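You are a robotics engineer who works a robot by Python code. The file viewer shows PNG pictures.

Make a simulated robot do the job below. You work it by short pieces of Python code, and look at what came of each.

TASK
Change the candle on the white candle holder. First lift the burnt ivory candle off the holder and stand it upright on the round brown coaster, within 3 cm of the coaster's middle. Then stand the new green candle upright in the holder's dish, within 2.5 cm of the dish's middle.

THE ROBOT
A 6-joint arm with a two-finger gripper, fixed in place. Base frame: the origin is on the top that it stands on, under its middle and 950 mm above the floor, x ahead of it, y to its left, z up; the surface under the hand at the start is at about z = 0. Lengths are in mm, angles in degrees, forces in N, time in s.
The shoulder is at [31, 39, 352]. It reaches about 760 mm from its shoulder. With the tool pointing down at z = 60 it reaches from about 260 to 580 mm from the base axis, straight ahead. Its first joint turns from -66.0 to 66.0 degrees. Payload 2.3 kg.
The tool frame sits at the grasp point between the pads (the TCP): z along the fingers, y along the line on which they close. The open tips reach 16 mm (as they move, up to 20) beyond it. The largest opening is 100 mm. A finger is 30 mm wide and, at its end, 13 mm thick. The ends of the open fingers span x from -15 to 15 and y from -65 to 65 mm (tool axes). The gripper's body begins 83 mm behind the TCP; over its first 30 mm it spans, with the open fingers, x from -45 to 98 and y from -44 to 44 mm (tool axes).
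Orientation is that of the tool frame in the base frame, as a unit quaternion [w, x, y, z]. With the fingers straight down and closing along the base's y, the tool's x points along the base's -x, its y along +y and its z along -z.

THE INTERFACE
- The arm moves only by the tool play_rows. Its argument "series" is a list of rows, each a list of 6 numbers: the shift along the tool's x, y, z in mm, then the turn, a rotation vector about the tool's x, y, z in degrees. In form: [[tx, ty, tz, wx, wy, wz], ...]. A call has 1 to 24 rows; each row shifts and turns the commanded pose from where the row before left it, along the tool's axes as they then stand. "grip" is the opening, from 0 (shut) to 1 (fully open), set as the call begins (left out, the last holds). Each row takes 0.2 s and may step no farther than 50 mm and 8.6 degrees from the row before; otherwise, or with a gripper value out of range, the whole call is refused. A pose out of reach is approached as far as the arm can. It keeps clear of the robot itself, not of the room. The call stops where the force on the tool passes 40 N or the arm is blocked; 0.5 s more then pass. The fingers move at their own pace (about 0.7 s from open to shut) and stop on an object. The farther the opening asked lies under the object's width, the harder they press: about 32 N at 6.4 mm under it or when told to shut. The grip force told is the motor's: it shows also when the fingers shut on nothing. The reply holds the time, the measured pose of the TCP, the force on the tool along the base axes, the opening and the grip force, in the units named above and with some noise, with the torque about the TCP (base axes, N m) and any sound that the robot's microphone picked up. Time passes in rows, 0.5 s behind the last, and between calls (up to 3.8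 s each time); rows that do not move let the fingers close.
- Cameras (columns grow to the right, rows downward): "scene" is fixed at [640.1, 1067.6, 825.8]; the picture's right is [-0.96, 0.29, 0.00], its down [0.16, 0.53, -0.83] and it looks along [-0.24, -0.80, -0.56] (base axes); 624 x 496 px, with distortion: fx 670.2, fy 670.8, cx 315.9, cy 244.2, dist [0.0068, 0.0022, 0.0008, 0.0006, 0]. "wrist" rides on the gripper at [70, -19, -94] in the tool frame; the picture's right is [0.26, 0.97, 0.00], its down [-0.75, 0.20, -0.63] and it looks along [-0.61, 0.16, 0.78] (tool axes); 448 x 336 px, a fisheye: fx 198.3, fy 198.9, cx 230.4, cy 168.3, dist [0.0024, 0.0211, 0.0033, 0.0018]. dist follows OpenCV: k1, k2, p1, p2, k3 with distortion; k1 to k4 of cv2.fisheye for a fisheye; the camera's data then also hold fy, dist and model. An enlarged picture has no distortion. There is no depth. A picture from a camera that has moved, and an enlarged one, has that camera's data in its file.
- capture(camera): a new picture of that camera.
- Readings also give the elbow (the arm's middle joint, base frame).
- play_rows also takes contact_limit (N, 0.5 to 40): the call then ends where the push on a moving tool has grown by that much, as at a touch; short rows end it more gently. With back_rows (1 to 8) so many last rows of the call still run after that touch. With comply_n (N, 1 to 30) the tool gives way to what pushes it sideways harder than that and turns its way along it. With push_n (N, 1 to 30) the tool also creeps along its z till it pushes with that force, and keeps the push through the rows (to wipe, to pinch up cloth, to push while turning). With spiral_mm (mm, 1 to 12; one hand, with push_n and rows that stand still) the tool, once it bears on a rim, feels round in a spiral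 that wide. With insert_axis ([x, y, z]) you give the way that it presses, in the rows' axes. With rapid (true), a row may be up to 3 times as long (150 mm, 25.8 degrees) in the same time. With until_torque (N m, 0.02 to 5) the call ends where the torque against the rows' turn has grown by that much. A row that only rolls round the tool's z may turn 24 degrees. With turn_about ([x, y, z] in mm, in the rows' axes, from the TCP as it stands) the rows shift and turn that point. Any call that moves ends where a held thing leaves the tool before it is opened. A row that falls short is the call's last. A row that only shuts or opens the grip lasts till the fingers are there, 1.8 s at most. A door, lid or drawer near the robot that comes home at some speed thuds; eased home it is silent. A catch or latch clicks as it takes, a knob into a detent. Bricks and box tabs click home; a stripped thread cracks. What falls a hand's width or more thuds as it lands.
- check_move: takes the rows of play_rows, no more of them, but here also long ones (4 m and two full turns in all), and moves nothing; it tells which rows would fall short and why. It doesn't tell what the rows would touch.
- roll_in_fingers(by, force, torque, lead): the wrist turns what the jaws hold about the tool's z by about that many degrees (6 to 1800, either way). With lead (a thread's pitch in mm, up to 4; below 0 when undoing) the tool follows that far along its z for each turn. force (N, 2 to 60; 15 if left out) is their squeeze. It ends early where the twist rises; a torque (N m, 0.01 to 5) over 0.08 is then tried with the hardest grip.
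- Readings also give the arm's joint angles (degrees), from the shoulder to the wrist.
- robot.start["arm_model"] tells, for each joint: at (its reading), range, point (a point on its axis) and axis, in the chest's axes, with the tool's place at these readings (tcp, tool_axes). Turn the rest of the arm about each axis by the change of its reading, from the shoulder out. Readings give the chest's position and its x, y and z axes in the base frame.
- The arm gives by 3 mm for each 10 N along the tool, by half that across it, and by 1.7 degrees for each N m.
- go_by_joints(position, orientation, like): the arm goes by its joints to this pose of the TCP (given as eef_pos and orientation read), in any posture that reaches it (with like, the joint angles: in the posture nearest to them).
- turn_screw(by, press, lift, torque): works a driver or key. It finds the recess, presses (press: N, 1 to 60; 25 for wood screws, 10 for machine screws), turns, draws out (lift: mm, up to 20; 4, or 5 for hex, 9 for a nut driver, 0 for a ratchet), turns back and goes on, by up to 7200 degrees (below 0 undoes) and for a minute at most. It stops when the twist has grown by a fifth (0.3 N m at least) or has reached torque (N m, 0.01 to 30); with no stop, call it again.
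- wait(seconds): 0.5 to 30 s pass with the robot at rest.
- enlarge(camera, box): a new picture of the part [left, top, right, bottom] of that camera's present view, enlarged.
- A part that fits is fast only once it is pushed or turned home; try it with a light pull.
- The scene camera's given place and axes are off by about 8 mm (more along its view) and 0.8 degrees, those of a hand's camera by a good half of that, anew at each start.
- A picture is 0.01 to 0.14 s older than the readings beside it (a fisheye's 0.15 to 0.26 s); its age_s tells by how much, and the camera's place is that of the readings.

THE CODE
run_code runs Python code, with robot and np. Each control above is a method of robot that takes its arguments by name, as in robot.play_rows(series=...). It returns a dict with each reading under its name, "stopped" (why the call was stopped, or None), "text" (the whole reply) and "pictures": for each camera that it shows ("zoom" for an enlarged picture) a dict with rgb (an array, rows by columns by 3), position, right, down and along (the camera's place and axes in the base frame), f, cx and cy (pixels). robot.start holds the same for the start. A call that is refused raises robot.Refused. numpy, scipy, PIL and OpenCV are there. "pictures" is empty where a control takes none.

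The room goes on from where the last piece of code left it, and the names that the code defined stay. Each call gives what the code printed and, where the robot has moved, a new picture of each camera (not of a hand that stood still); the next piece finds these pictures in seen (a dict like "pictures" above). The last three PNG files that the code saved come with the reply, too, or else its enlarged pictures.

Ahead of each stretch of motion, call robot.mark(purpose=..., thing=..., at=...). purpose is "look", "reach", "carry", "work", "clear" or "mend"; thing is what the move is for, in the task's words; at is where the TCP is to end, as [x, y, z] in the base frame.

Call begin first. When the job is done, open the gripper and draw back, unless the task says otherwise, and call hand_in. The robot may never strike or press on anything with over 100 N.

Request:
begin()

```text
The code runs in /workdir/runs/start0.
t: 0.0
eef_pos: [189.6, 238.1, 308.1]
orientation: [0.0, 0.0, 1.0, 0.0]
ft_force: [0.0, 0.9, -0.3]
moment: [0.0, 0.02, 0.06]
opening: 100.1
grasp_force: 0.1
joint angles: [-51.6, 3.7, 0.0, 123.5, 0.0, 52.8, 51.5]
elbow: [60.0, 74.6, 648.1]
chest position: [-0.0, 0.9, 352.4]
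chest axes: [[1.0, 0.0, 0.0], [0.0, 1.0, 0.0], [0.0, 0.0, 1.0]]
at 0 s; pictures: scene, wrist
```

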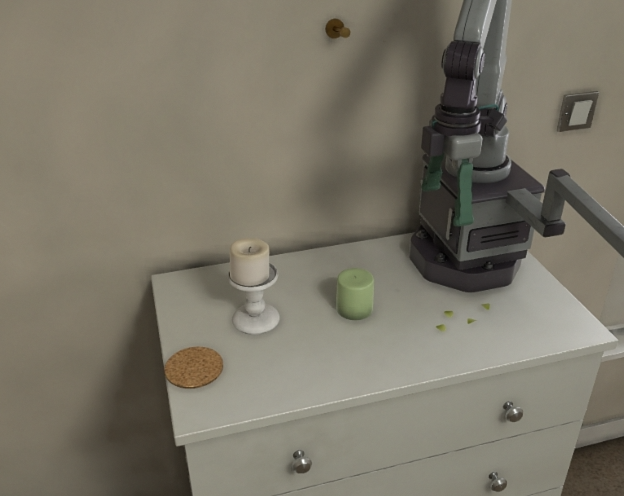

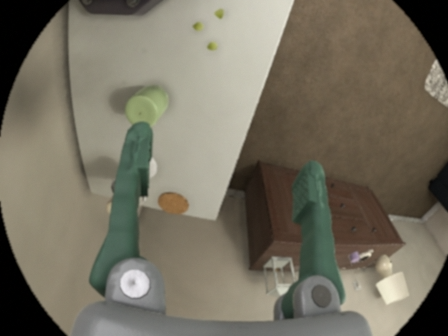

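```python
import numpy as np, cv2
from PIL import Image
s=robot.start
print(s.keys())
print(s['arm_model'])
for k,p in s['pictures'].items():
    print(k,{a:b for a,b in p.items() if a!='rgb'})
z1=robot.enlarge(camera='scene',box=[200,230,310,340])
z2=robot.enlarge(camera='scene',box=[305,245,409,335])
z3=robot.enlarge(camera='scene',box=[145,325,249,408])
for z in (z1,z2,z3):
    p=z['pictures']['zoom']; print(p['rgb'].shape,{a:b for a,b in p.items() if a!='rgb'})
```

```text
dict_keys(['stopped', 'text', 't', 'eef_pos', 'orientation', 'ft_force', 'moment', 'opening', 'grasp_force', 'joint angles', 'elbow', 'chest position', 'chest axes', 'pictures', 'arm_model'])
{'at': [-51.56, 3.67, 0.0, 123.51, 0.01, 52.78, 51.51], 'range': [[-64.0, 64.0], [-84.0, 118.0], [0.0, 0.0], [2.0, 147.0], [-164.0, 164.0], [-115.0, 115.0], [-172.0, 172.0]], 'point': [[0.0, 0.0, -112.0], [31.1, 39.2, 0.0], [34.6, 43.6, 88.9], [59.1, 74.4, 294.7], [107.4, 135.3, 268.5], [189.2, 238.4, 168.6], [189.3, 238.4, 105.6]], 'axis': [[0.0, 0.0, -1.0], [-0.7832, 0.6217, 0.0], [0.0, 0.0, 0.0], [-0.7832, 0.6217, 0.0], [0.4953, 0.624, -0.6044], [-0.7832, 0.6218, 0.0001], [0.0003, 0.0005, -1.0]], 'slides': [False, False, False, False, False, False, False], 'tcp': [189.3, 238.5, -44.4], 'tool_axes': [[-1.0, -0.0007, -0.0003], [-0.0007, 1.0, 0.0005], [0.0003, 0.0005, -1.0]]}
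scene {'position': array([ 640.1, 1067.6,  825.8]), 'right': array([-0.9578,  0.2873,  0.    ]), 'down': array([ 0.16  ,  0.5334, -0.8306]), 'along': array([-0.2387, -0.7956, -0.5568]), 'f': 670.2, 'cx': 315.9, 'cy': 244.2, 'fy': 670.8, 'dist': array([0.0068, 0.0022, 0.0008, 0.0006, 0.    ]), 'model': 'radial', 'age_s': 0.073}
wrist {'position': array([118. , 218.5, 402.4]), 'right': array([-2.591e-01,  9.659e-01,  9.000e-04]), 'down': array([0.7503, 0.2007, 0.6299]), 'along': array([ 0.6083,  0.1638, -0.7767]), 'f': 198.3, 'cx': 230.4, 'cy': 168.3, 'fy': 198.9, 'dist': array([0.0024, 0.0211, 0.0033, 0.0018]), 'model': 'fisheye', 'age_s': 0.239}
(497, 624, 3) {'position': array([ 640.1, 1067.6,  825.8]), 'right': array([-0.9578,  0.2873,  0.    ]), 'down': array([ 0.16  ,  0.5334, -0.8306]), 'along': array([-0.2387, -0.7956, -0.5568]), 'f': 3027.8, 'cx': 587.2, 'cy': 64.2, 'age_s': 0.073}
(497, 624, 3) {'position': array([ 640.1, 1067.6,  825.8]), 'right': array([-0.9578,  0.2873,  0.    ]), 'down': array([ 0.16  ,  0.5334, -0.8306]), 'along': array([-0.2387, -0.7956, -0.5568]), 'f': 3704.6, 'cx': 84.9, 'cy': -4.6, 'age_s': 0.073}
(497, 624, 3) {'position': array([ 640.1, 1067.6,  825.8]), 'right': array([-0.9578,  0.2873,  0.    ]), 'down': array([ 0.16  ,  0.5334, -0.8306]), 'along': array([-0.2387, -0.7956, -0.5568]), 'f': 4017.3, 'cx': 1024.2, 'cy': -483.6, 'age_s': 0.073}
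at 0 s; pictures: 002_zoom.png, 003_zoom.png, 004_zoom.png
```

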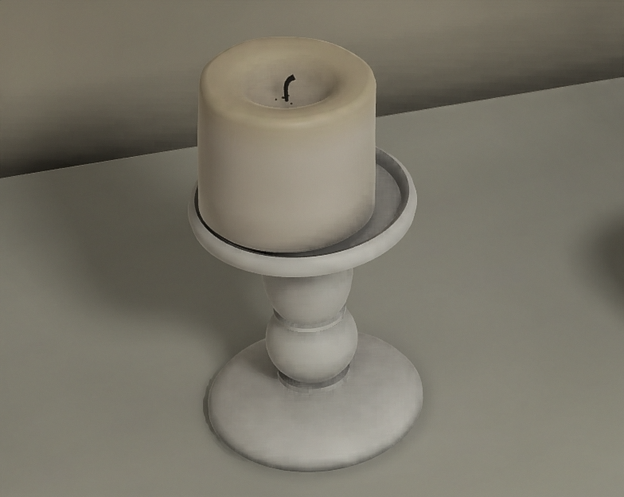

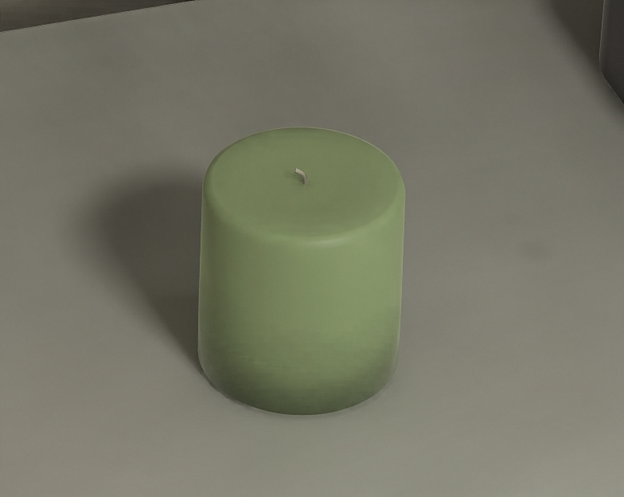

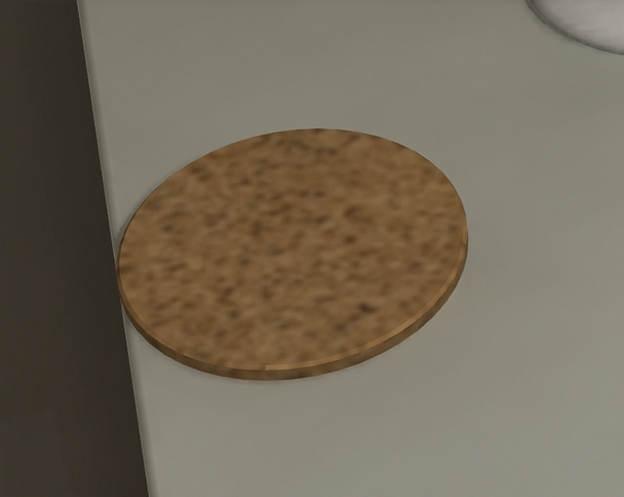

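```python
from scipy.optimize import least_squares
from scipy.spatial.transform import Rotation as Rot
def ray(p,u,v):
    f=p['f']; fy=p.get('fy',f)
    K=np.array([[f,0,p['cx']],[0,fy,p['cy']],[0,0,1.]])
    pt=np.array([[[u,v]]],float)
    if p.get('model')=='fisheye':
        x,y=cv2.fisheye.undistortPoints(pt,K,np.array(p['dist'],float))[0,0]
    elif 'dist' in p:
        x,y=cv2.undistortPoints(pt,K,np.array(p['dist'],float))[0,0]
    else:
        x,y=(u-p['cx'])/f,(v-p['cy'])/fy
    d=x*p['right']+y*p['down']+p['along']
    return d/np.linalg.norm(d)
def onz(p,u,v,z):
    d=ray(p,u,v); o=p['position']; return o+d*(z-o[2])/d[2]
def proj(p,P):
    P=np.atleast_2d(np.array(P,float))-p['position']
    c=np.stack([P@p['right'],P@p['down'],P@p['along']],1)
    f=p['f']; fy=p.get('fy',f)
    K=np.array([[f,0,p['cx']],[0,fy,p['cy']],[0,0,1.]])
    if p.get('model')=='fisheye':
        r=np.hypot(c[:,0],c[:,1]); th=np.arctan2(r,c[:,2]); k=p['dist']
        td=th*(1+k[0]*th**2+k[1]*th**4+k[2]*th**6+k[3]*th**8)
        return np.stack([f*td*c[:,0]/r+p['cx'],fy*td*c[:,1]/r+p['cy']],1)
    return cv2.projectPoints(c,np.zeros(3),np.zeros(3),K,np.array(p.get('dist',np.zeros(5)),float))[0][:,0]
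def circ(p,pts,z):
    P=np.array([onz(p,u,v,z)[:2] for u,v in pts])
    r=least_squares(lambda q:np.linalg.norm(P-q[:2],axis=1)-q[2],[*P.mean(0),30])
    return np.round(r.x,1),np.round(np.abs(r.fun).max(),1)
Z1,Z2,Z3=[z['pictures']['zoom'] for z in (z1,z2,z3)]
print('coaster',circ(Z3,[(118,262),(150,193),(220,146),(320,128),(410,149),(467,222),(440,302),(360,352),(260,369),(170,347),(130,307)],5))
print('green base',circ(Z2,[(199,360),(222,392),(260,410),(302,415),(350,406),(385,383)],0))
for z in (55,60,65,70,75): print('green top',z,circ(Z2,[(203,190),(225,149),(300,127),(370,144),(405,190),(385,223),(310,243),(235,228)],z))
print('holder base',circ(Z1,[(204,405),(220,440),(260,464),(315,472),(370,460),(412,428)],0))
for z in (80,85,90,95,100,105,110): print('dish rim',z,circ(Z1,[(189,205),(205,234),(240,252),(290,260),(350,251),(395,227),(415,190),(402,163),(380,148)],z))
for z in (140,145,150,155,160,165): print('ivory top',z,circ(Z1,[(200,85),(220,53),(280,36),(340,46),(375,80),(355,113),(290,128),(225,116)],z))
w1=robot.enlarge(camera='wrist',box=[80,70,230,230])
z4=robot.enlarge(camera='scene',box=[390,90,550,300])
```

```text
coaster (array([598.9, 195.9,  49.7]), np.float64(1.0))
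green base (array([279.6, 123.1,  34.6]), np.float64(0.2))
green top 55 (array([270.8, 101.1,  34.4]), np.float64(1.3))
green top 60 (array([273.2, 107.3,  34.2]), np.float64(1.3))
green top 65 (array([275.6, 113.6,  34. ]), np.float64(1.3))
green top 70 (array([278. , 119.9,  33.7]), np.float64(1.3))
green top 75 (array([280.4, 126.2,  33.5]), np.float64(1.3))
holder base (array([468.2,  96.5,  46.1]), np.float64(0.4))
dish rim 80 (array([462. ,  60.1,  46.1]), np.float64(1.2))
dish rim 85 (array([463.2,  66.9,  45.7]), np.float64(1.2))
dish rim 90 (array([464.4,  73.6,  45.4]), np.float64(1.2))
dish rim 95 (array([465.6,  80.4,  45.1]), np.float64(1.2))
dish rim 100 (array([466.8,  87.1,  44.8]), np.float64(1.2))
dish rim 105 (array([468. ,  93.9,  44.5]), np.float64(1.2))
dish rim 110 (array([469.2, 100.7,  44.2]), np.float64(1.2))
ivory top 140 (array([465.5,  65. ,  34.4]), np.float64(1.9))
ivory top 145 (array([466.8,  72.3,  34.1]), np.float64(1.9))
ivory top 150 (array([468.1,  79.6,  33.9]), np.float64(1.9))
ivory top 155 (array([469.4,  86.9,  33.6]), np.float64(1.9))
ivory top 160 (array([470.6,  94.2,  33.4]), np.float64(1.9))
ivory top 165 (array([471.9, 101.5,  33.1]), np.float64(1.9))
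at 0 s; pictures: 005_zoom.png, 006_zoom.png
```

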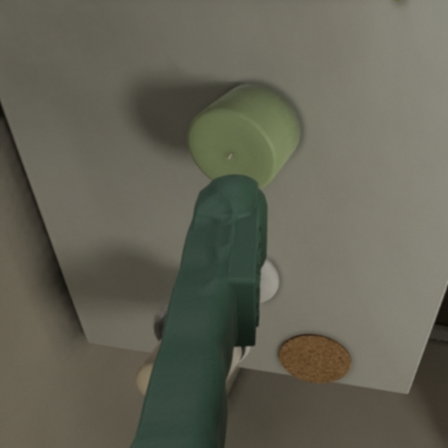

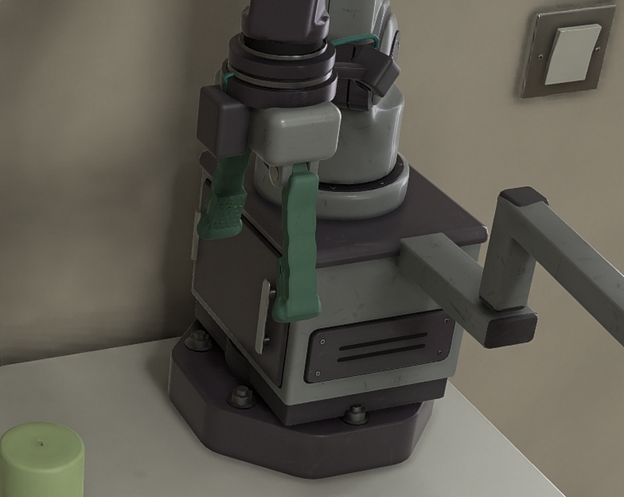

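```python
W1=w1['pictures']['zoom']; Z4=z4['pictures']['zoom']
print({a:b for a,b in W1.items() if a!='rgb'})
print('coaster w',circ(W1,[(279,356),(290,341),(312,335),(337,342),(351,360),(342,377),(320,383),(293,375)],5))
for z in (65,70,73,76): print('green top w',z,circ(W1,[(189,138),(200,116),(228,107),(258,120),(275,150),(272,175),(203,170)],z))
print('green base w',circ(W1,[(250,85),(275,91),(293,108),(300,130)],0))
print('corners w',onz(W1,88,342,0),onz(W1,409,393,0))
S=s['pictures']['scene']
print('corners s',onz(S,151,275,0),onz(S,175,437,0),onz(S,617,341,0))
tcp=np.array(s['eef_pos'])
im=Z4['rgb'].copy()
for dy in (-63,-50,50,63):
    for dx in (-15,15):
        u,v=proj(Z4,tcp+[dx,dy,-16])[0]; cv2.circle(im,(int(u),int(v)),2,(255,0,0),-1); print(dx,dy,round(u),round(v))
Image.fromarray(im).resize((1248,994)).save('ov.png')
Image.fromarray(W1['rgb']).resize((896,896),Image.LANCZOS).save('ov2.png')
```

```text
{'position': array([118. , 218.5, 402.4]), 'right': array([-2.591e-01,  9.659e-01,  9.000e-04]), 'down': array([0.7503, 0.2007, 0.6299]), 'along': array([ 0.6083,  0.1638, -0.7767]), 'f': 418.3, 'cx': 440.5, 'cy': 281.6, 'age_s': 0.239}
coaster w (array([616.9, 166.3,  51.5]), np.float64(2.3))
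green top w 65 (array([291.5,  88.2,  34.8]), np.float64(1.7))
green top w 70 (array([288.9,  90.1,  34.3]), np.float64(1.7))
green top w 73 (array([287.3,  91.3,  34. ]), np.float64(1.7))
green top w 76 (array([285.8,  92.4,  33.6]), np.float64(1.7))
green base w (array([289.7,  91.5,  33.7]), np.float64(0.1))
corners w [ 666.04661233 -145.60991675    0.        ] [664.84614396 313.98515083   0.        ]
corners s [ 646.04906307 -100.98970578    0.        ] [ 6.48859484e+02  3.37666900e+02 -1.13686838e-13] [-147.3869185   346.88781223    0.        ]
-15 -63 216 213
15 -63 177 218
-15 -50 224 221
15 -50 185 227
-15 50 290 292
15 50 248 299
-15 63 299 302
15 63 257 309
at 0 s; pictures: ov.png, ov2.png
```

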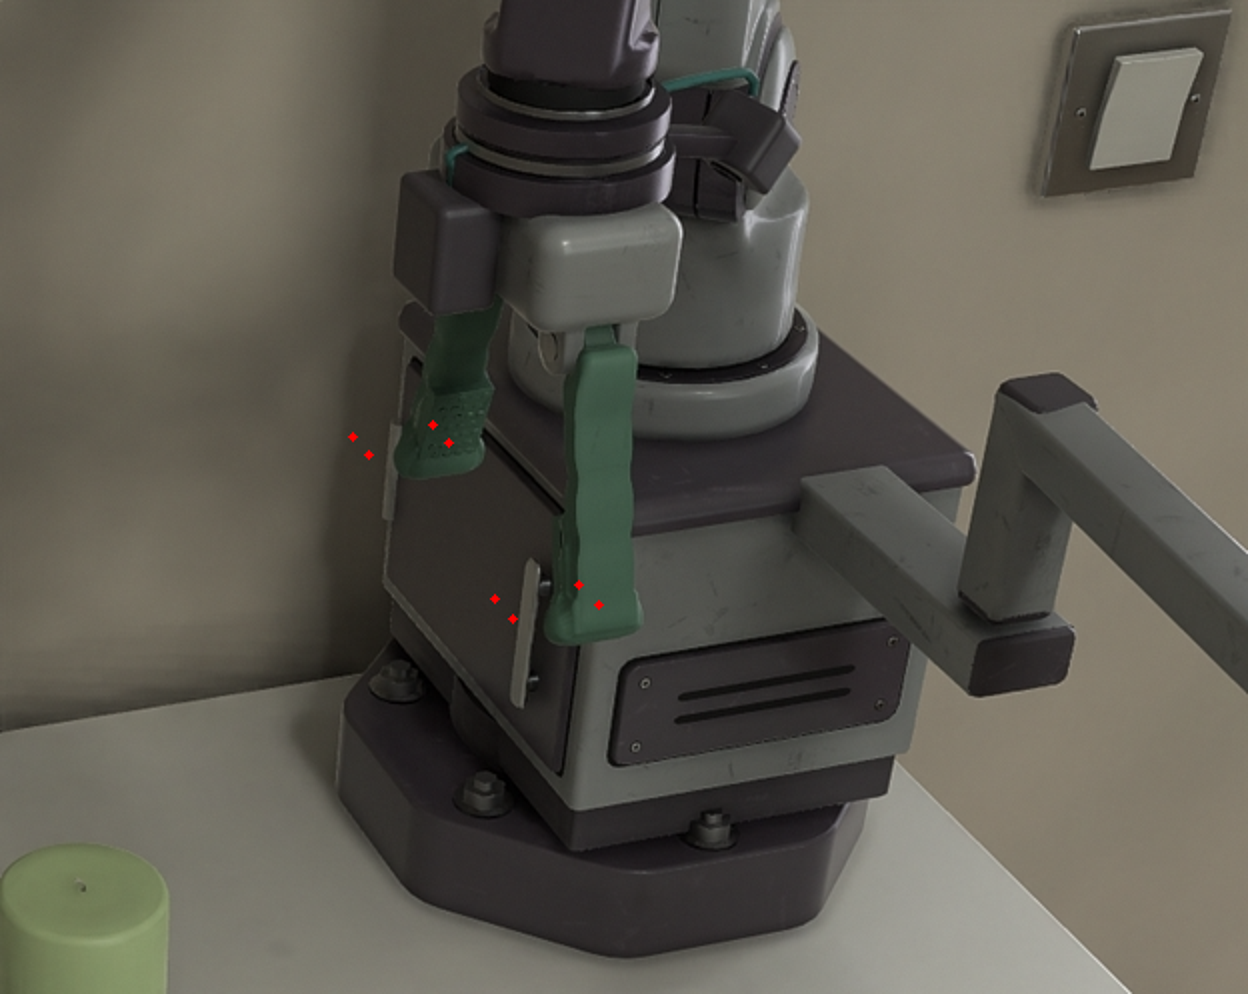

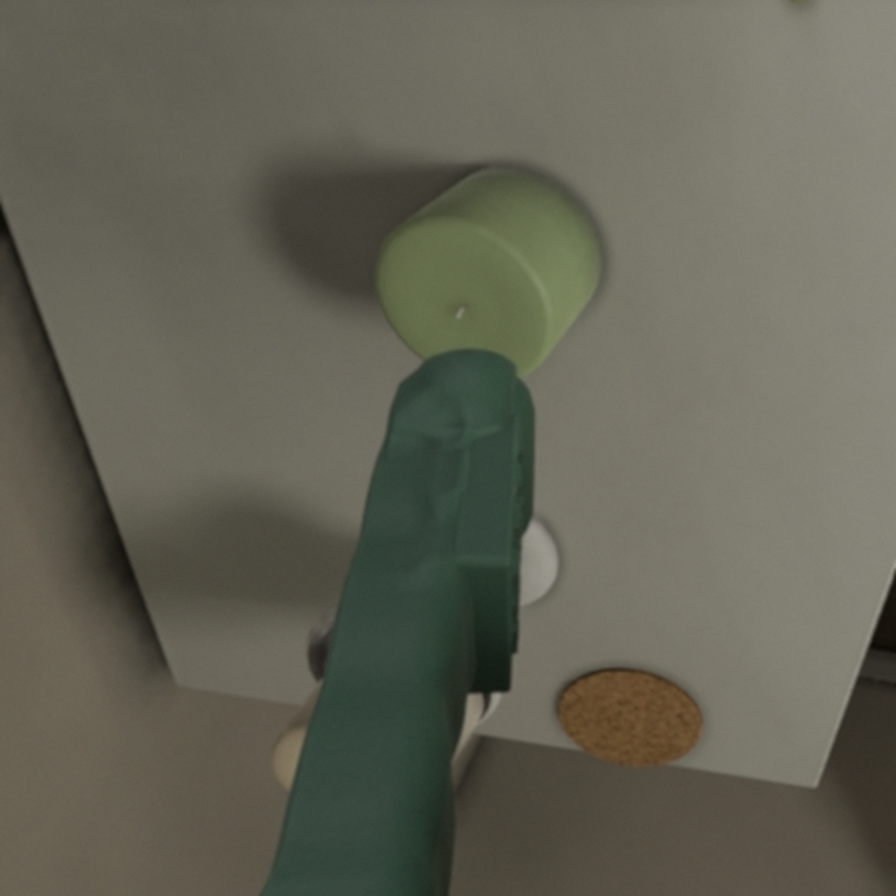

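```python
za=robot.enlarge(camera='scene',box=[410,275,514,358]); ZA=za['pictures']['zoom']
wa=robot.enlarge(camera='wrist',box=[170,0,250,70]); WA=wa['pictures']['zoom']
W0=s['pictures']['wrist']
Image.fromarray(ZA['rgb']).save('a.png')
Image.fromarray(WA['rgb']).save('b.png')
Image.fromarray(W0['rgb']).resize((1344,1008),Image.LANCZOS).save('c.png')
print(Z4['f'],WA['rgb'].shape)
```

```text
1586.7 (448, 448, 3)
at 0 s; pictures: a.png, b.png, c.png
```

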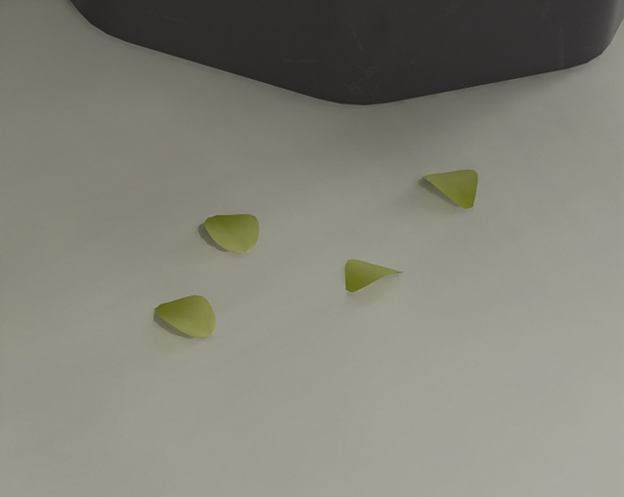

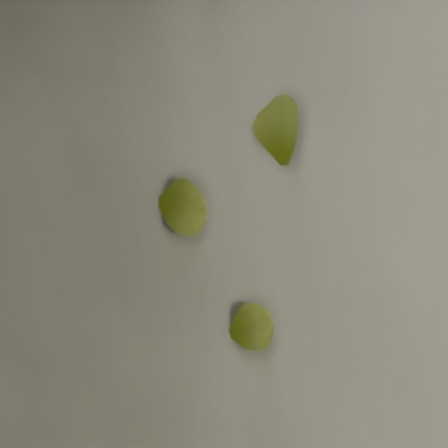

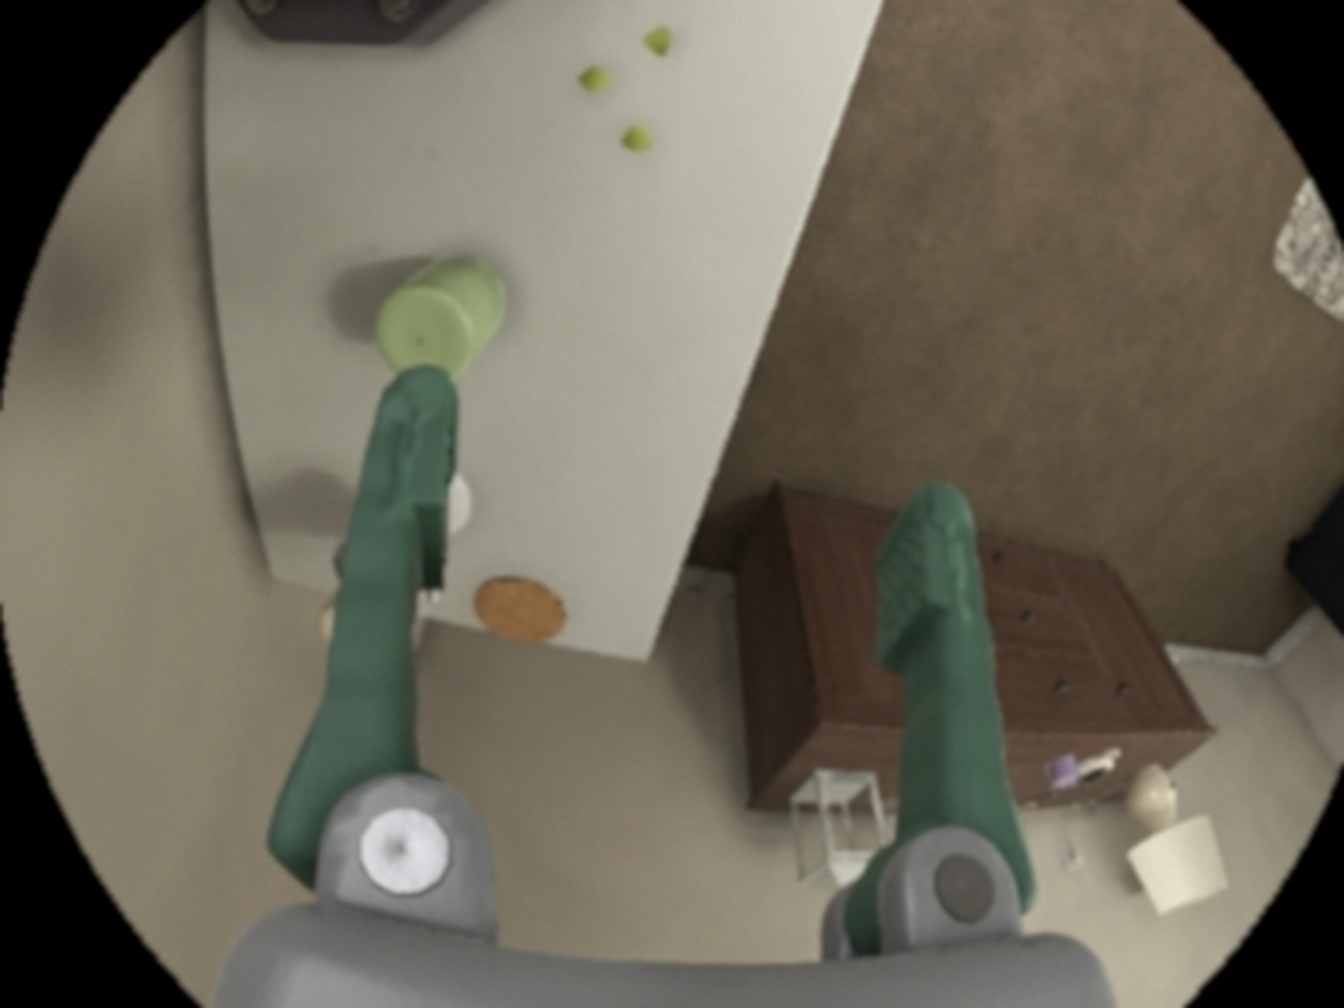

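```python
def corr(p,d):
    M=np.stack([p['right'],p['down'],p['along']],1)
    U,_,Vt=np.linalg.svd(M); M=U@Vt
    M2=M@Rot.from_rotvec(np.radians(d[3:6])).as_matrix()
    q=dict(p); q['position']=p['position']+M@d[:3]; q['right'],q['down'],q['along']=M2.T
    return q
init=dict(cs=np.zeros(6),cw=np.zeros(6),
  coaster=[612,170,5,50],gb=[289,95,34.2],gh=[72,33.6],hb=[478,68,46],rim=[107,44.5],
  l1=[140,170,3],l2=[180,210,3],l3=[110,210,3],c1=[660,-130],c2=[660,315],gw=[289,95,73])
def circle_of(P,n):
    if n=='coaster': return P['coaster']
    if n=='gb': return [*P['gb'][:2],1.5,P['gb'][2]]
    if n=='gt': return [*P['gb'][:2],*P['gh']]
    if n=='hb': return [*P['hb'][:2],1.5,P['hb'][2]]
    if n=='rim': return [*P['hb'][:2],*P['rim']]
    return P[n]
def point_of(P,n):
    if not isinstance(n,str): return n
    v=P[n]; return v if len(v)==3 else [*v,0]
CO=[(Z3,'cs','coaster',[(118,262),(150,193),(220,146),(320,128),(410,149),(467,222),(440,302),(360,352),(260,369),(170,347),(130,307)],3),
(Z2,'cs','gb',[(199,360),(222,392),(260,410),(302,415),(350,406),(385,383)],3),
(Z2,'cs','gt',[(203,190),(225,149),(300,127),(370,144),(405,190),(385,223),(310,243),(235,228)],4),
(Z1,'cs','hb',[(204,405),(220,440),(260,464),(315,472),(370,460),(412,428)],2),
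(Z1,'cs','rim',[(189,205),(205,234),(240,252),(290,260),(350,251),(395,227),(415,190),(402,163),(380,148)],3),
(W1,'cw','coaster',[(279,356),(290,341),(312,335),(337,342),(351,360),(342,377),(320,383),(293,375)],1.5),
(W1,'cw','gt',[(189,138),(200,116),(228,107),(258,120),(275,150),(272,175),(203,170)],2),
(W1,'cw','gb',[(250,85),(275,91),(293,108),(300,130)],1.5),
(W1,'cw','hb',[(268,260),(277,271),(279.5,283),(274,297),(263,303)],1.5)]
PO=[(ZA,'cs','l1',(233,232),4),(ZA,'cs','l2',(188,315),4),(ZA,'cs','l3',(365,273),5),
(WA,'cw','l1',(183,207),3),(WA,'cw','l2',(252,327),3),(WA,'cw','l3',(278,128),4),
(S,'cs','c1',(151,275),1),(S,'cs','c2',(175,437),1),(W1,'cw','c1',(88,342),1.5),(W1,'cw','c2',(409,393),1),
(Z2,'cs','gw',(305,183),2),(W1,'cw','gw',(231,154),1.5),
(Z4,'cs',tcp+[0,63,-16],(297,319),4),(Z4,'cs',tcp+[0,-50,-16],(221,237),4)]
def BA(verbose=True):
    names=list(init); sizes=[len(init[n]) for n in names]; off=np.cumsum([0]+sizes)
    def unpack(x): return {n:x[off[i]:off[i+1]] for i,n in enumerate(names)}
    def res(x,rep=False):
        P=unpack(x); r=[P['cs']/np.array([6,6,10,.6,.6,.6]),P['cw']/np.array([3,3,4,.35,.35,.35])]
        for p,c,n,pts,sg in CO:
            q=corr(p,P[c]); cx,cy,cz,R=circle_of(P,n); e=[]
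            for u,v in pts:
                X=onz(q,u,v,cz); a=np.arctan2(X[1]-cy,X[0]-cx)
                A,B=proj(q,[[cx+R*np.cos(t),cy+R*np.sin(t),cz] for t in (a-.01,a+.01)])
                t=(B-A)/np.linalg.norm(B-A); e.append(((u-A[0])*t[1]-(v-A[1])*t[0])/sg)
            r.append(e)
            if rep: print(c,n,np.round(np.array(e)*sg,1))
        for p,c,n,uv,sg in PO:
            e=(proj(corr(p,P[c]),point_of(P,n))[0]-uv)/sg; r.append(e)
            if rep: print(c,n,np.round(e*sg,1))
        return np.concatenate(r)
    sol=least_squares(res,np.concatenate([np.array(init[n],float) for n in names]),loss='soft_l1',diff_step=None)
    sd=unpack(np.sqrt(np.diag(np.linalg.pinv(sol.jac.T@sol.jac)))); P=unpack(sol.x)
    if verbose: res(sol.x,True)
    for n in names: print(n,np.round(P[n],2),'+-',np.round(sd[n],1))
    return P
P=BA()
def toolR(head,tilt):
    R0=np.diag([-1.,1,-1])
    return Rot.from_euler('z',head,degrees=True).as_matrix()@Rot.from_euler('y',-tilt,degrees=True).as_matrix()@R0
def q2R(q): return Rot.from_quat([q[1],q[2],q[3],q[0]]).as_matrix()
def row(p0,R0,p1,R1): return [*(R0.T@(np.array(p1,float)-p0)),*np.degrees(Rot.from_matrix(R0.T@R1).as_rotvec())]
p0=np.array(s['eef_pos']);R0=q2R(s['orientation'])
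print(toolR(-10,25))
for h,t in ((0,20),(-10,20),(-10,25),(-15,25),(-15,30)):
    print(h,t,robot.check_move(series=[[float(a) for a in row(p0,R0,[612,170,42],toolR(h,t))]])['text'])
```

```text
cs coaster [ 0.1 -1.1 -1.6  0.3  1.5  0.9 -2.5 -0.   0.5 -0.2  1.4]
cs gb [-0.9 -1.4 -1.4 -0.7  0.3  0.7]
cs gt [-1.2 -0.1 -1.6 -1.1 -1.4  0.6  3.1  0.1]
cs hb [-0.7  1.2  0.7 -0.8 -1.   0.3]
cs rim [ 0.1 -0.1  0.9  0.6  0.4 -0.6 -2.2 -0.   1.7]
cw coaster [-0.3  1.2 -0.6 -0.8  0.1  0.5 -0.5 -0.3]
cw gt [ 1.   0.6 -3.4 -4.1  0.   2.8  1.8]
cw gb [ 0.9  0.2 -0.   0.5]
cw hb [ 1.5  0.6  0.4 -1.2 -1.3]
cs l1 [-1.7 -0.4]
cs l2 [-0.9 -0.2]
cs l3 [2.8 0.3]
cw l1 [ 0.9 -0.7]
cw l2 [ 0.5 -0.4]
cw l3 [-1.5  1.1]
cs c1 [ 0.4 -0.6]
cs c2 [0.3 0.4]
cw c1 [0.2 1.2]
cw c2 [-0.4  0.3]
cs gw [-0.6 -0.6]
cw gw [ 1.  -0.8]
cs [189.6 301.1 292.1] [0.1 2.5]
cs [189.6 188.1 292.1] [1.4 2.7]
cs [-2.84  4.23  6.15  0.79 -0.44 -0.13] +- [5.7 5.8 9.7 0.3 0.3 0.3]
cw [ 5.16 -1.06  0.61  0.32  0.41  0.18] +- [4.  2.8 2.8 0.3 0.4 0.3]
coaster [605.86 175.16   5.05  50.36] +- [4.5 5.3 1.4 0.5]
gb [284.56  99.4   34.9 ] +- [2.9 4.2 0.9]
gh [73.22 34.12] +- [1.3 0.6]
hb [475.55  74.65  46.27] +- [3.8 5.1 1. ]
rim [108.4   45.11] +- [1.4 0.7]
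l1 [115.89 165.44   1.65] +- [2.7 4.3 2.8]
l2 [148.11 200.7    3.09] +- [2.7 4.2 2.5]
l3 [ 83.7  197.06   1.91] +- [2.9 4.4 3.2]
c1 [ 654.85 -131.11] +- [5.7 6.8]
c2 [654.67 320.88] +- [5.  5.6]
gw [284.02  98.54  74.06] +- [2.9 4.3 1.7]
[[-0.89253894  0.17364818  0.41619774]
 [ 0.1573787   0.98480775 -0.07338689]
 [-0.42261826  0.         -0.90630779]]
0 20 every row is in reach
-10 20 every row is in reach
-10 25 every row is in reach
-15 25 every row is in reach
-15 30 every row is in reach
at 0 s; pictures: scene, wrist
```

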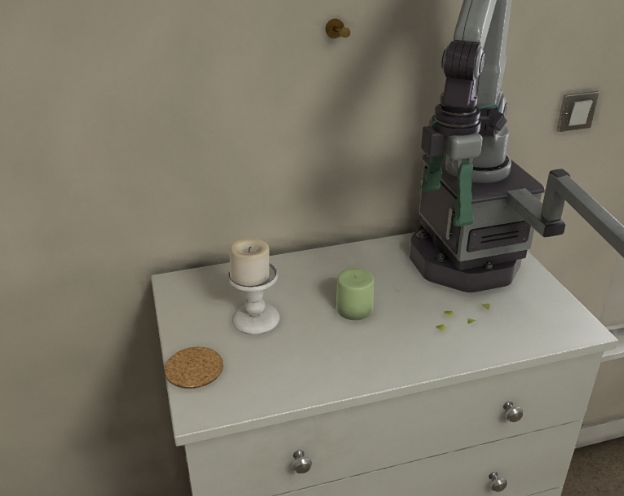

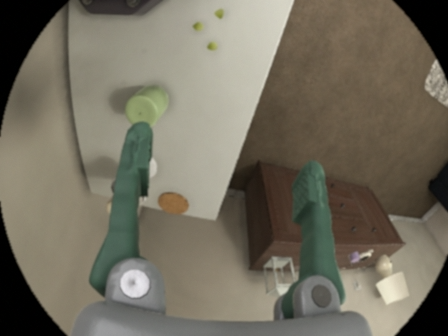

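```python
from scipy.spatial.transform import Slerp
from scipy.interpolate import CubicSpline
cmd=[np.array([189.4,238.3,308.1]),np.diag([-1.,1,-1])]
def ease(t): return t*t*(3-2*t)
def bez(ctrl,t):
    c=[np.array(a,float) for a in ctrl]
    while len(c)>1: c=[a*(1-t)+b*t for a,b in zip(c[:-1],c[1:])]
    return c[0]
def plan(ctrl,R1,n,r0=0,r1=1):
    ctrl=[cmd[0]]+list(ctrl)
    tt=np.linspace(0,1,400); pp=np.array([bez(ctrl,t) for t in tt])
    L=np.r_[0,np.cumsum(np.linalg.norm(np.diff(pp,axis=0),axis=1))]; L/=L[-1]
    sl=Slerp([0,1],Rot.from_matrix([cmd[1],R1])); poses=[]
    for i in range(1,n+1):
        e=ease(i/n); poses.append((bez(ctrl,np.interp(e,L,tt)),sl(ease(np.clip((i/n-r0)/(r1-r0),0,1))).as_matrix()))
    return poses
def rows_of(poses):
    a,A=cmd; rows=[]
    for b,B in poses: rows.append([float(x) for x in row(a,A,b,B)]); a,A=b,B
    return rows
def play(poses,**kw):
    r=robot.play_rows(series=rows_of(poses),**kw)
    if r['stopped']: cmd[:]=[np.array(r['eef_pos'],float),q2R(r['orientation'])]
    else: cmd[:]=[poses[-1][0],poses[-1][1]]
    print(r['text']); return r
Rg=toolR(0,24); G=np.array([483,77,140.]); pre=G-Rg[:,2]*80
poses=plan([[370,110,305],pre],Rg,12)
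print(np.round(rows_of(poses),1)); print(robot.check_move(series=rows_of(poses))['text'])
robot.mark(purpose='reach',thing='burnt ivory candle',at=G.tolist())
r=play(poses,grip=1)
```

```text
[[ -5.3  -3.8   0.1   0.   -0.5   0. ]
 [-14.7 -10.3   0.6   0.   -1.3   0. ]
 [-22.2 -15.5   2.1   0.   -2.    0. ]
 [-27.7 -19.2   4.8   0.   -2.5   0. ]
 [-31.  -21.3   8.7   0.   -2.8   0. ]
 [-31.8 -21.8  13.5   0.   -3.    0. ]
 [-30.1 -20.6  18.4   0.   -3.    0. ]
 [-25.8 -18.   22.3   0.   -2.8   0. ]
 [-19.6 -14.1  23.9   0.   -2.5   0. ]
 [-12.7  -9.6  21.9   0.   -2.    0. ]
 [ -6.6  -5.4  15.8   0.   -1.3   0. ]
 [ -2.   -1.8   5.9   0.   -0.5   0. ]]
every row is in reach
t: 2.8
eef_pos: [450.4, 78.4, 213.1]
orientation: [0.205, 0.001, 0.979, 0.002]
ft_force: [0.4, -0.7, -0.2]
moment: [-0.01, 0.03, -0.03]
opening: 100.1
grasp_force: 0.1
joint angles: [-11.8, 29.6, 0.0, 117.7, -26.1, 10.3, 36.7]
elbow: [217.4, 46.6, 599.2]
joints allow a turn about the tool's z of: [140.0, -210.0]
chest position: [-0.0, 0.9, 352.4]
chest axes: [[1.0, 0.0, 0.0], [0.0, 1.0, 0.0], [0.0, 0.0, 1.0]]
at 3 s; pictures: scene, wrist
```

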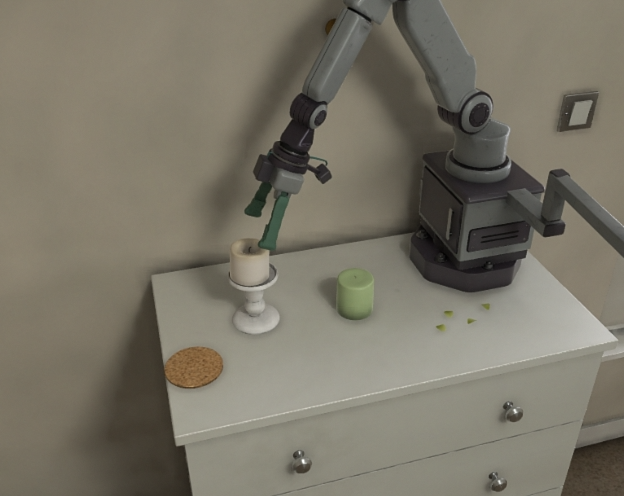

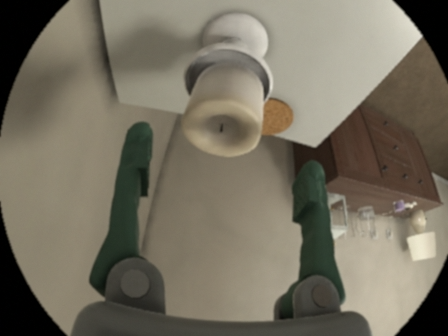

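```python
r1=r
W2=robot.enlarge(camera='wrist',box=[150,0,320,170])['pictures']['zoom']
W2f=robot.capture(camera='wrist')['pictures']['wrist']
Z5=robot.enlarge(camera='scene',box=[205,180,325,300])['pictures']['zoom']
print({a:b for a,b in W2.items() if a!='rgb'})
Image.fromarray(W2['rgb']).resize((896,896),Image.LANCZOS).save('a.png')
Image.fromarray(W2f['rgb']).resize((1344,1008),Image.LANCZOS).save('b.png')
Image.fromarray(Z5['rgb']).resize((1248,994),Image.LANCZOS).save('c.png')
```

```text
{'position': array([346.6,  58.3, 270.9]), 'right': array([-0.2357,  0.9667, -0.0999]), 'down': array([0.4331, 0.1964, 0.8796]), 'along': array([ 0.87 ,  0.164, -0.465]), 'f': 369.1, 'cx': 209.7, 'cy': 444.3, 'age_s': 0.219}
at 3 s; pictures: a.png, b.png, c.png
```

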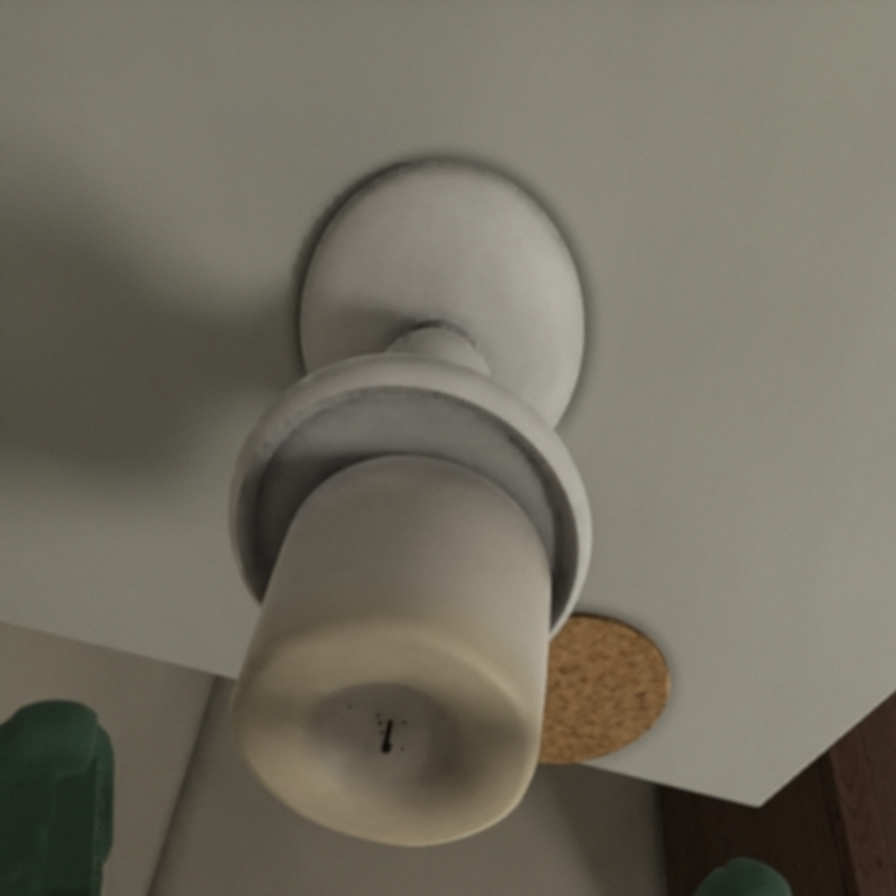

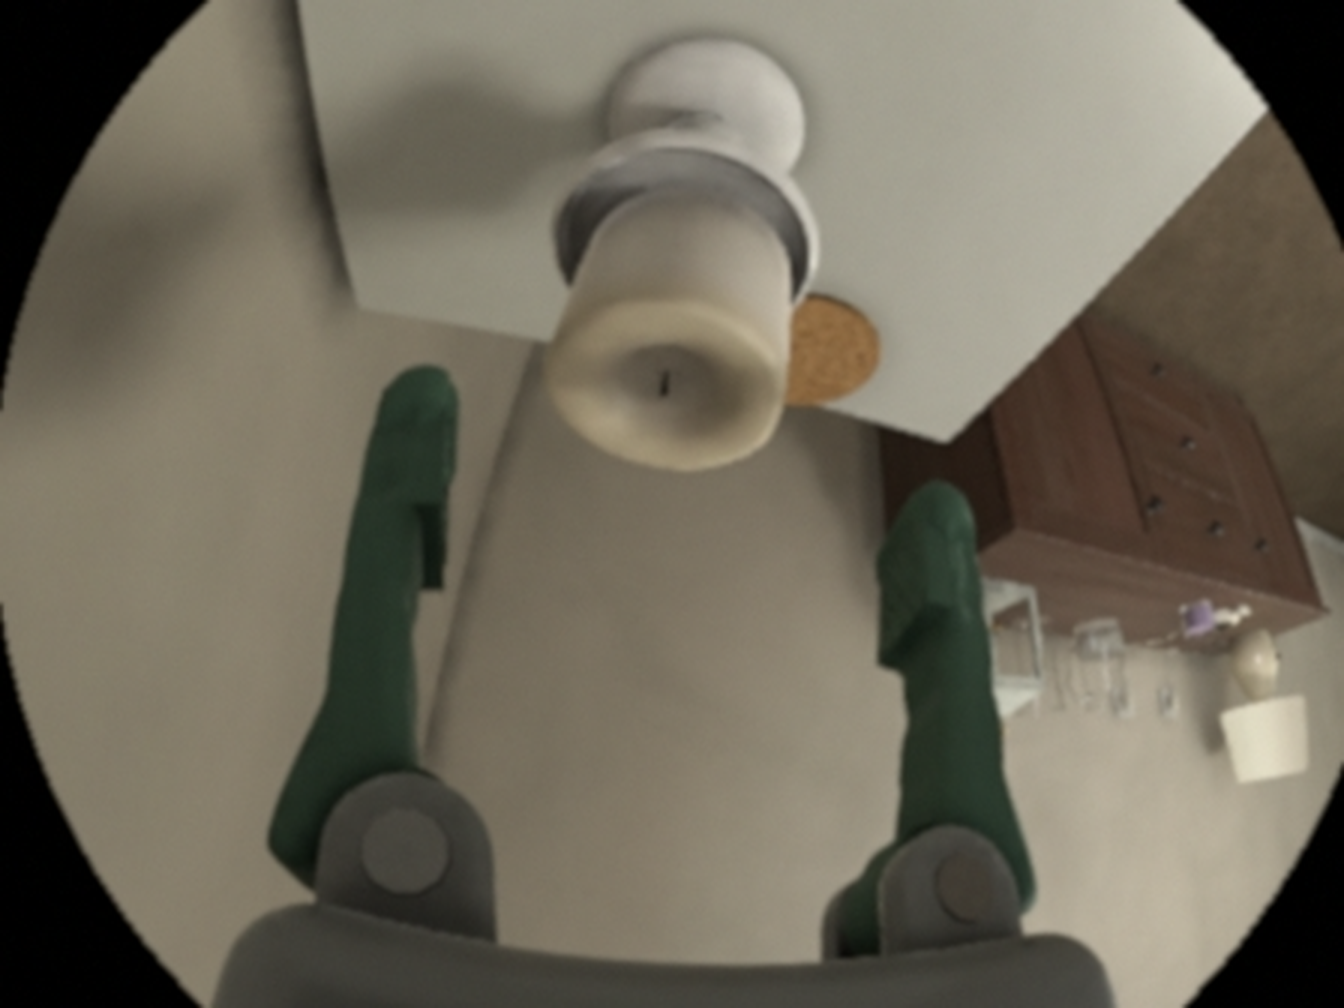

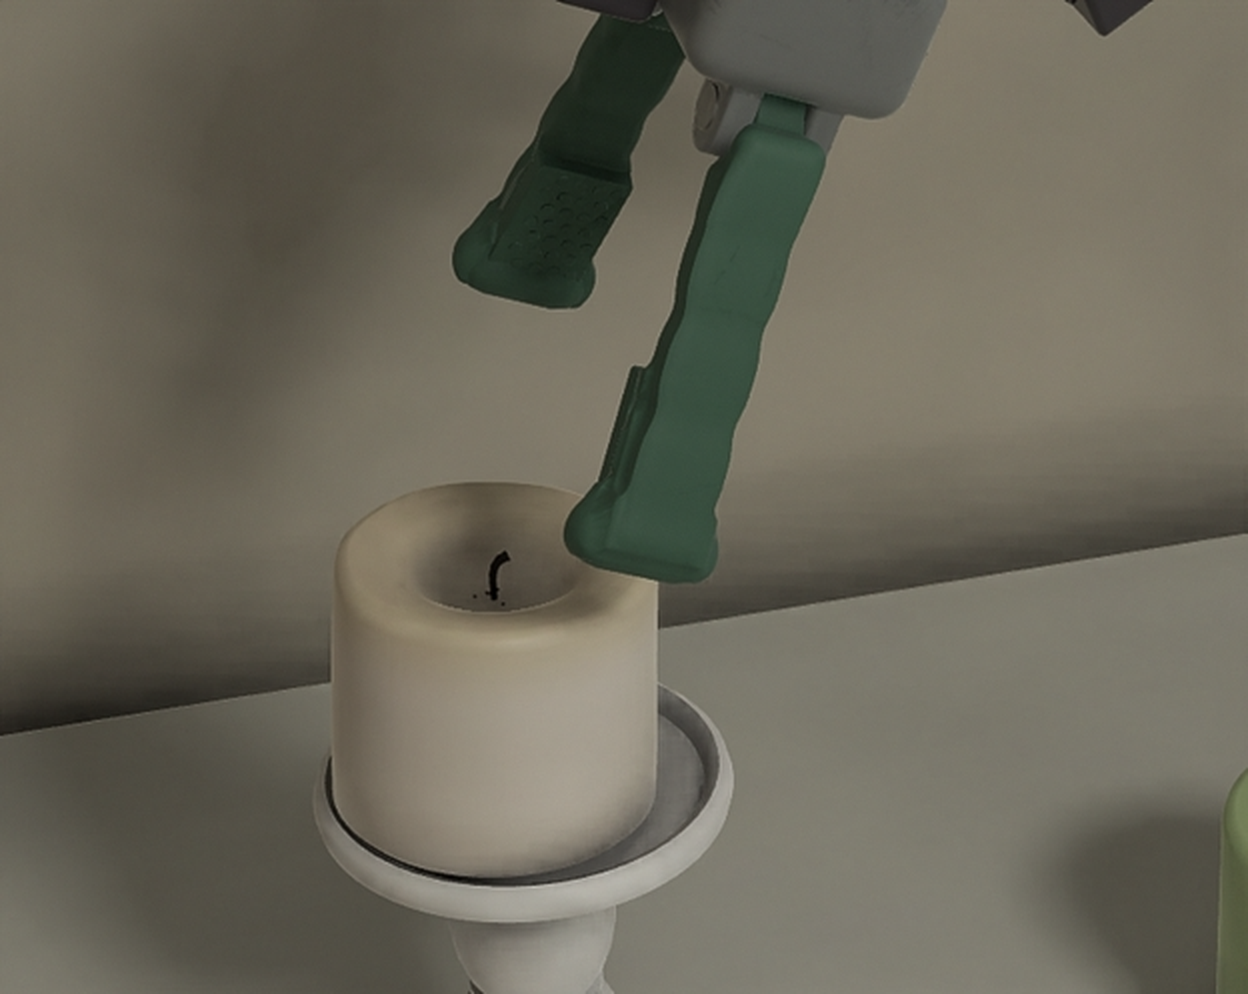

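```python
def dn(pts,k): return [((u+.5)/k-.5,(v+.5)/k-.5) for u,v in pts]
init.update({k:np.array(v) for k,v in P.items()})
init.update(ib=[483,77,101,34],iw=[483,77,155],iw2=[483,77,165],rin=[108,41],it=[483,77,162,34],pad=[12,50,-20],pin=[15,35,-75])
_c=circle_of
def circle_of(P,n):
    if n=='rin': return [*P['hb'][:2],*P['rin']]
    return _c(P,n)
T1=np.array(r1['eef_pos']);RR1=q2R(r1['orientation'])
_p=point_of
def point_of(P,n):
    if isinstance(n,str) and n[-1] in '+-':
        v=np.array(P[n[:-1]])*[1,1 if n[-1]=='+' else -1,1]; return T1+RR1@v
    return _p(P,n)
CO+=[(W2,'cw','hb',dn([(301,320),(315,255),(360,190),(440,161),(515,185),(567,250),(584,320),(572,390)],2),1.5),
(W2,'cw','coaster',dn([(580,615),(630,626),(662,655),(670,685),(650,728),(605,755),(560,763)],2),1.5),
(W2,'cw','rin',dn([(238,520),(258,467),(310,415),(400,387),(480,406),(545,460),(576,525),(574,585),(248,575)],2),1.5),
(Z5,'cs','rin',dn([(326,795),(342,832),(400,868),(490,884),(580,877),(670,842),(712,800),(720,768),(700,718)],2),2),
(W2,'cw','ib',dn([(296,515),(325,482),(365,461),(405,454),(455,463),(505,493),(540,540)],2),1.5),
(Z5,'cs','ib',dn([(337,808),(365,843),(420,868),(490,877),(560,869),(615,846),(652,806)],2),2),
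(W2,'cw','it',dn([(233,712),(258,775),(330,826),(415,846),(490,824),(535,765)],2),4),
(Z5,'cs','it',dn([(335,575),(360,520),(420,490),(490,482),(560,490),(400,632),(490,648),(590,630)],2),5)]
PO+=[(W2,'cw','c2',dn([(760,806)],2)[0],1),(W2f,'cw','c1',dn([(357,305)],3)[0],1),
(W2,'cw','iw',dn([(390,722)],2)[0],1.5),(Z5,'cs','iw',dn([(493,598)],2)[0],1.5),
(W2,'cw','iw2',dn([(386,748)],2)[0],1.5),(Z5,'cs','iw2',dn([(507,555)],2)[0],1.5),
(W2f,'cw','pin-',dn([(405,851)],3)[0],.7),(W2f,'cw','pin+',dn([(965,888)],3)[0],.7),
(Z5,'cs',T1+RR1@[0,62,-15],dn([(650,572)],2)[0],6),(Z5,'cs',T1+RR1@[0,-51,-15],dn([(520,298)],2)[0],6)]
del init['pad']
P=BA()
print(W2f['position'],W2['position'])
```

```text
cs coaster [ 0.4 -0.7 -1.4  0.1  1.3  1.5 -1.7  0.3  0.4 -0.5  1.4]
cs gb [-0.5 -1.  -1.1 -0.5  0.4  0.1]
cs gt [-1.2  0.4 -1.4 -1.  -1.1  0.5  2.6 -0.6]
cs hb [-1.9  1.4  1.4 -0.1 -0.7 -0.7]
cs rim [ 0.  -0.5  0.5  0.4  0.6 -0.1 -1.7 -0.   1.5]
cw coaster [-0.3  1.3 -0.4 -0.7  0.   0.6 -0.3 -0.2]
cw gt [ 0.5  1.2 -2.3 -3.1  0.4  2.3  0.8]
cw gb [ 0.7  0.2 -0.   0.3]
cw hb [ 1.6  0.9  0.7 -1.1 -1.5]
cw hb [-0.6  0.4 -0.3 -0.1  0.   0.6  0.1  0. ]
cw coaster [-0.3 -0.7  0.   0.3 -0.  -0.3 -0.7]
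cw rin [-0.5  2.1  2.4 -0.7 -0.8  0.4  0.4  0.5  0.1]
cs rin [-0.3 -1.5 -0.2  1.2  0.8 -0.6 -1.9 -1.5 -0.6]
cw ib [ 1.   0.6 -0.3 -1.1 -0.7  0.4  0.5]
cs ib [-2.  -0.1  1.   0.9 -0.1 -0.6  0.1]
cw it [-2.4  0.9 -0.5 -3.5 -1.   0.9]
cs it [ 1.3 -0.1  0.2  2.1  3.   2.6  0.3 -2.5]
cs l1 [-0.8 -0.2]
cs l2 [0.1 0. ]
cs l3 [4.8 0.4]
cw l1 [ 0.4 -0.3]
cw l2 [-0.1  0.1]
cw l3 [-2.4  1.6]
cs c1 [ 0.7 -0.7]
cs c2 [0.4 0.4]
cw c1 [0.2 0.3]
cw c2 [-0.6  0.8]
cs gw [-0.9 -0.8]
cw gw [ 1.7 -1.3]
cs [189.6 301.1 292.1] [-2.4  7.6]
cs [189.6 188.1 292.1] [-2.4  6.5]
cw c2 [ 0.1 -0.1]
cw c1 [-0.  1.]
cw iw [-0.1  0.1]
cs iw [0.1 0.1]
cw iw2 [ 0.1 -0.2]
cs iw2 [-0.1 -0.1]
cw pin- [-0.   0.2]
cw pin+ [-0.  -0.3]
cs [444.4524473  140.34681505 227.10780932] [ 12.8 -56.5]
cs [444.32391384  27.34794452 226.61920146] [ 17.5 -53.6]
cs [-3.09  4.03 22.67  0.97 -0.14 -0.26] +- [4.9 5.8 5.8 0.3 0.3 0.2]
cw [ 0.47 -5.29 -4.49  0.77  0.42  0.16] +- [2.7 2.3 2.3 0.2 0.2 0.1]
coaster [595.29 168.45   4.89  50.02] +- [3.3 3.5 0.9 0.4]
gb [276.32  92.61  34.45] +- [3.  3.3 0.7]
gh [73.1  33.93] +- [1.3 0.5]
hb [466.4   69.66  45.  ] +- [3.  3.1 0.5]
rim [108.39  44.77] +- [1.  0.6]
l1 [108.   158.07   2.03] +- [3.  3.5 2.6]
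l2 [140.36 193.41   3.57] +- [3.  3.4 2.4]
l3 [ 75.78 189.65   2.41] +- [3.2 3.7 3.1]
c1 [ 642.36 -135.71] +- [4.4 3.7]
c2 [644.   313.31] +- [3.5 3.8]
gw [276.07  92.23  74.25] +- [3.  3.6 1.9]
ib [471.98  72.73 107.69  34.69] +- [3.  3.1 1.3 0.7]
iw [470.57  71.29 154.99] +- [3.1 3.2 1. ]
iw2 [467.06  70.98 165.24] +- [3.1 3.2 1. ]
rin [108.11  42.58] +- [0.9 0.4]
it [470.97  71.83 164.84  33.22] +- [3.4 3.3 1.4 1. ]
pin [ 11.33  35.02 -76.79] +- [8.9 5.1 2.8]
[346.6  58.3 270.9] [346.6  58.3 270.9]
at 3 s; pictures: none, as the robot has not moved
```

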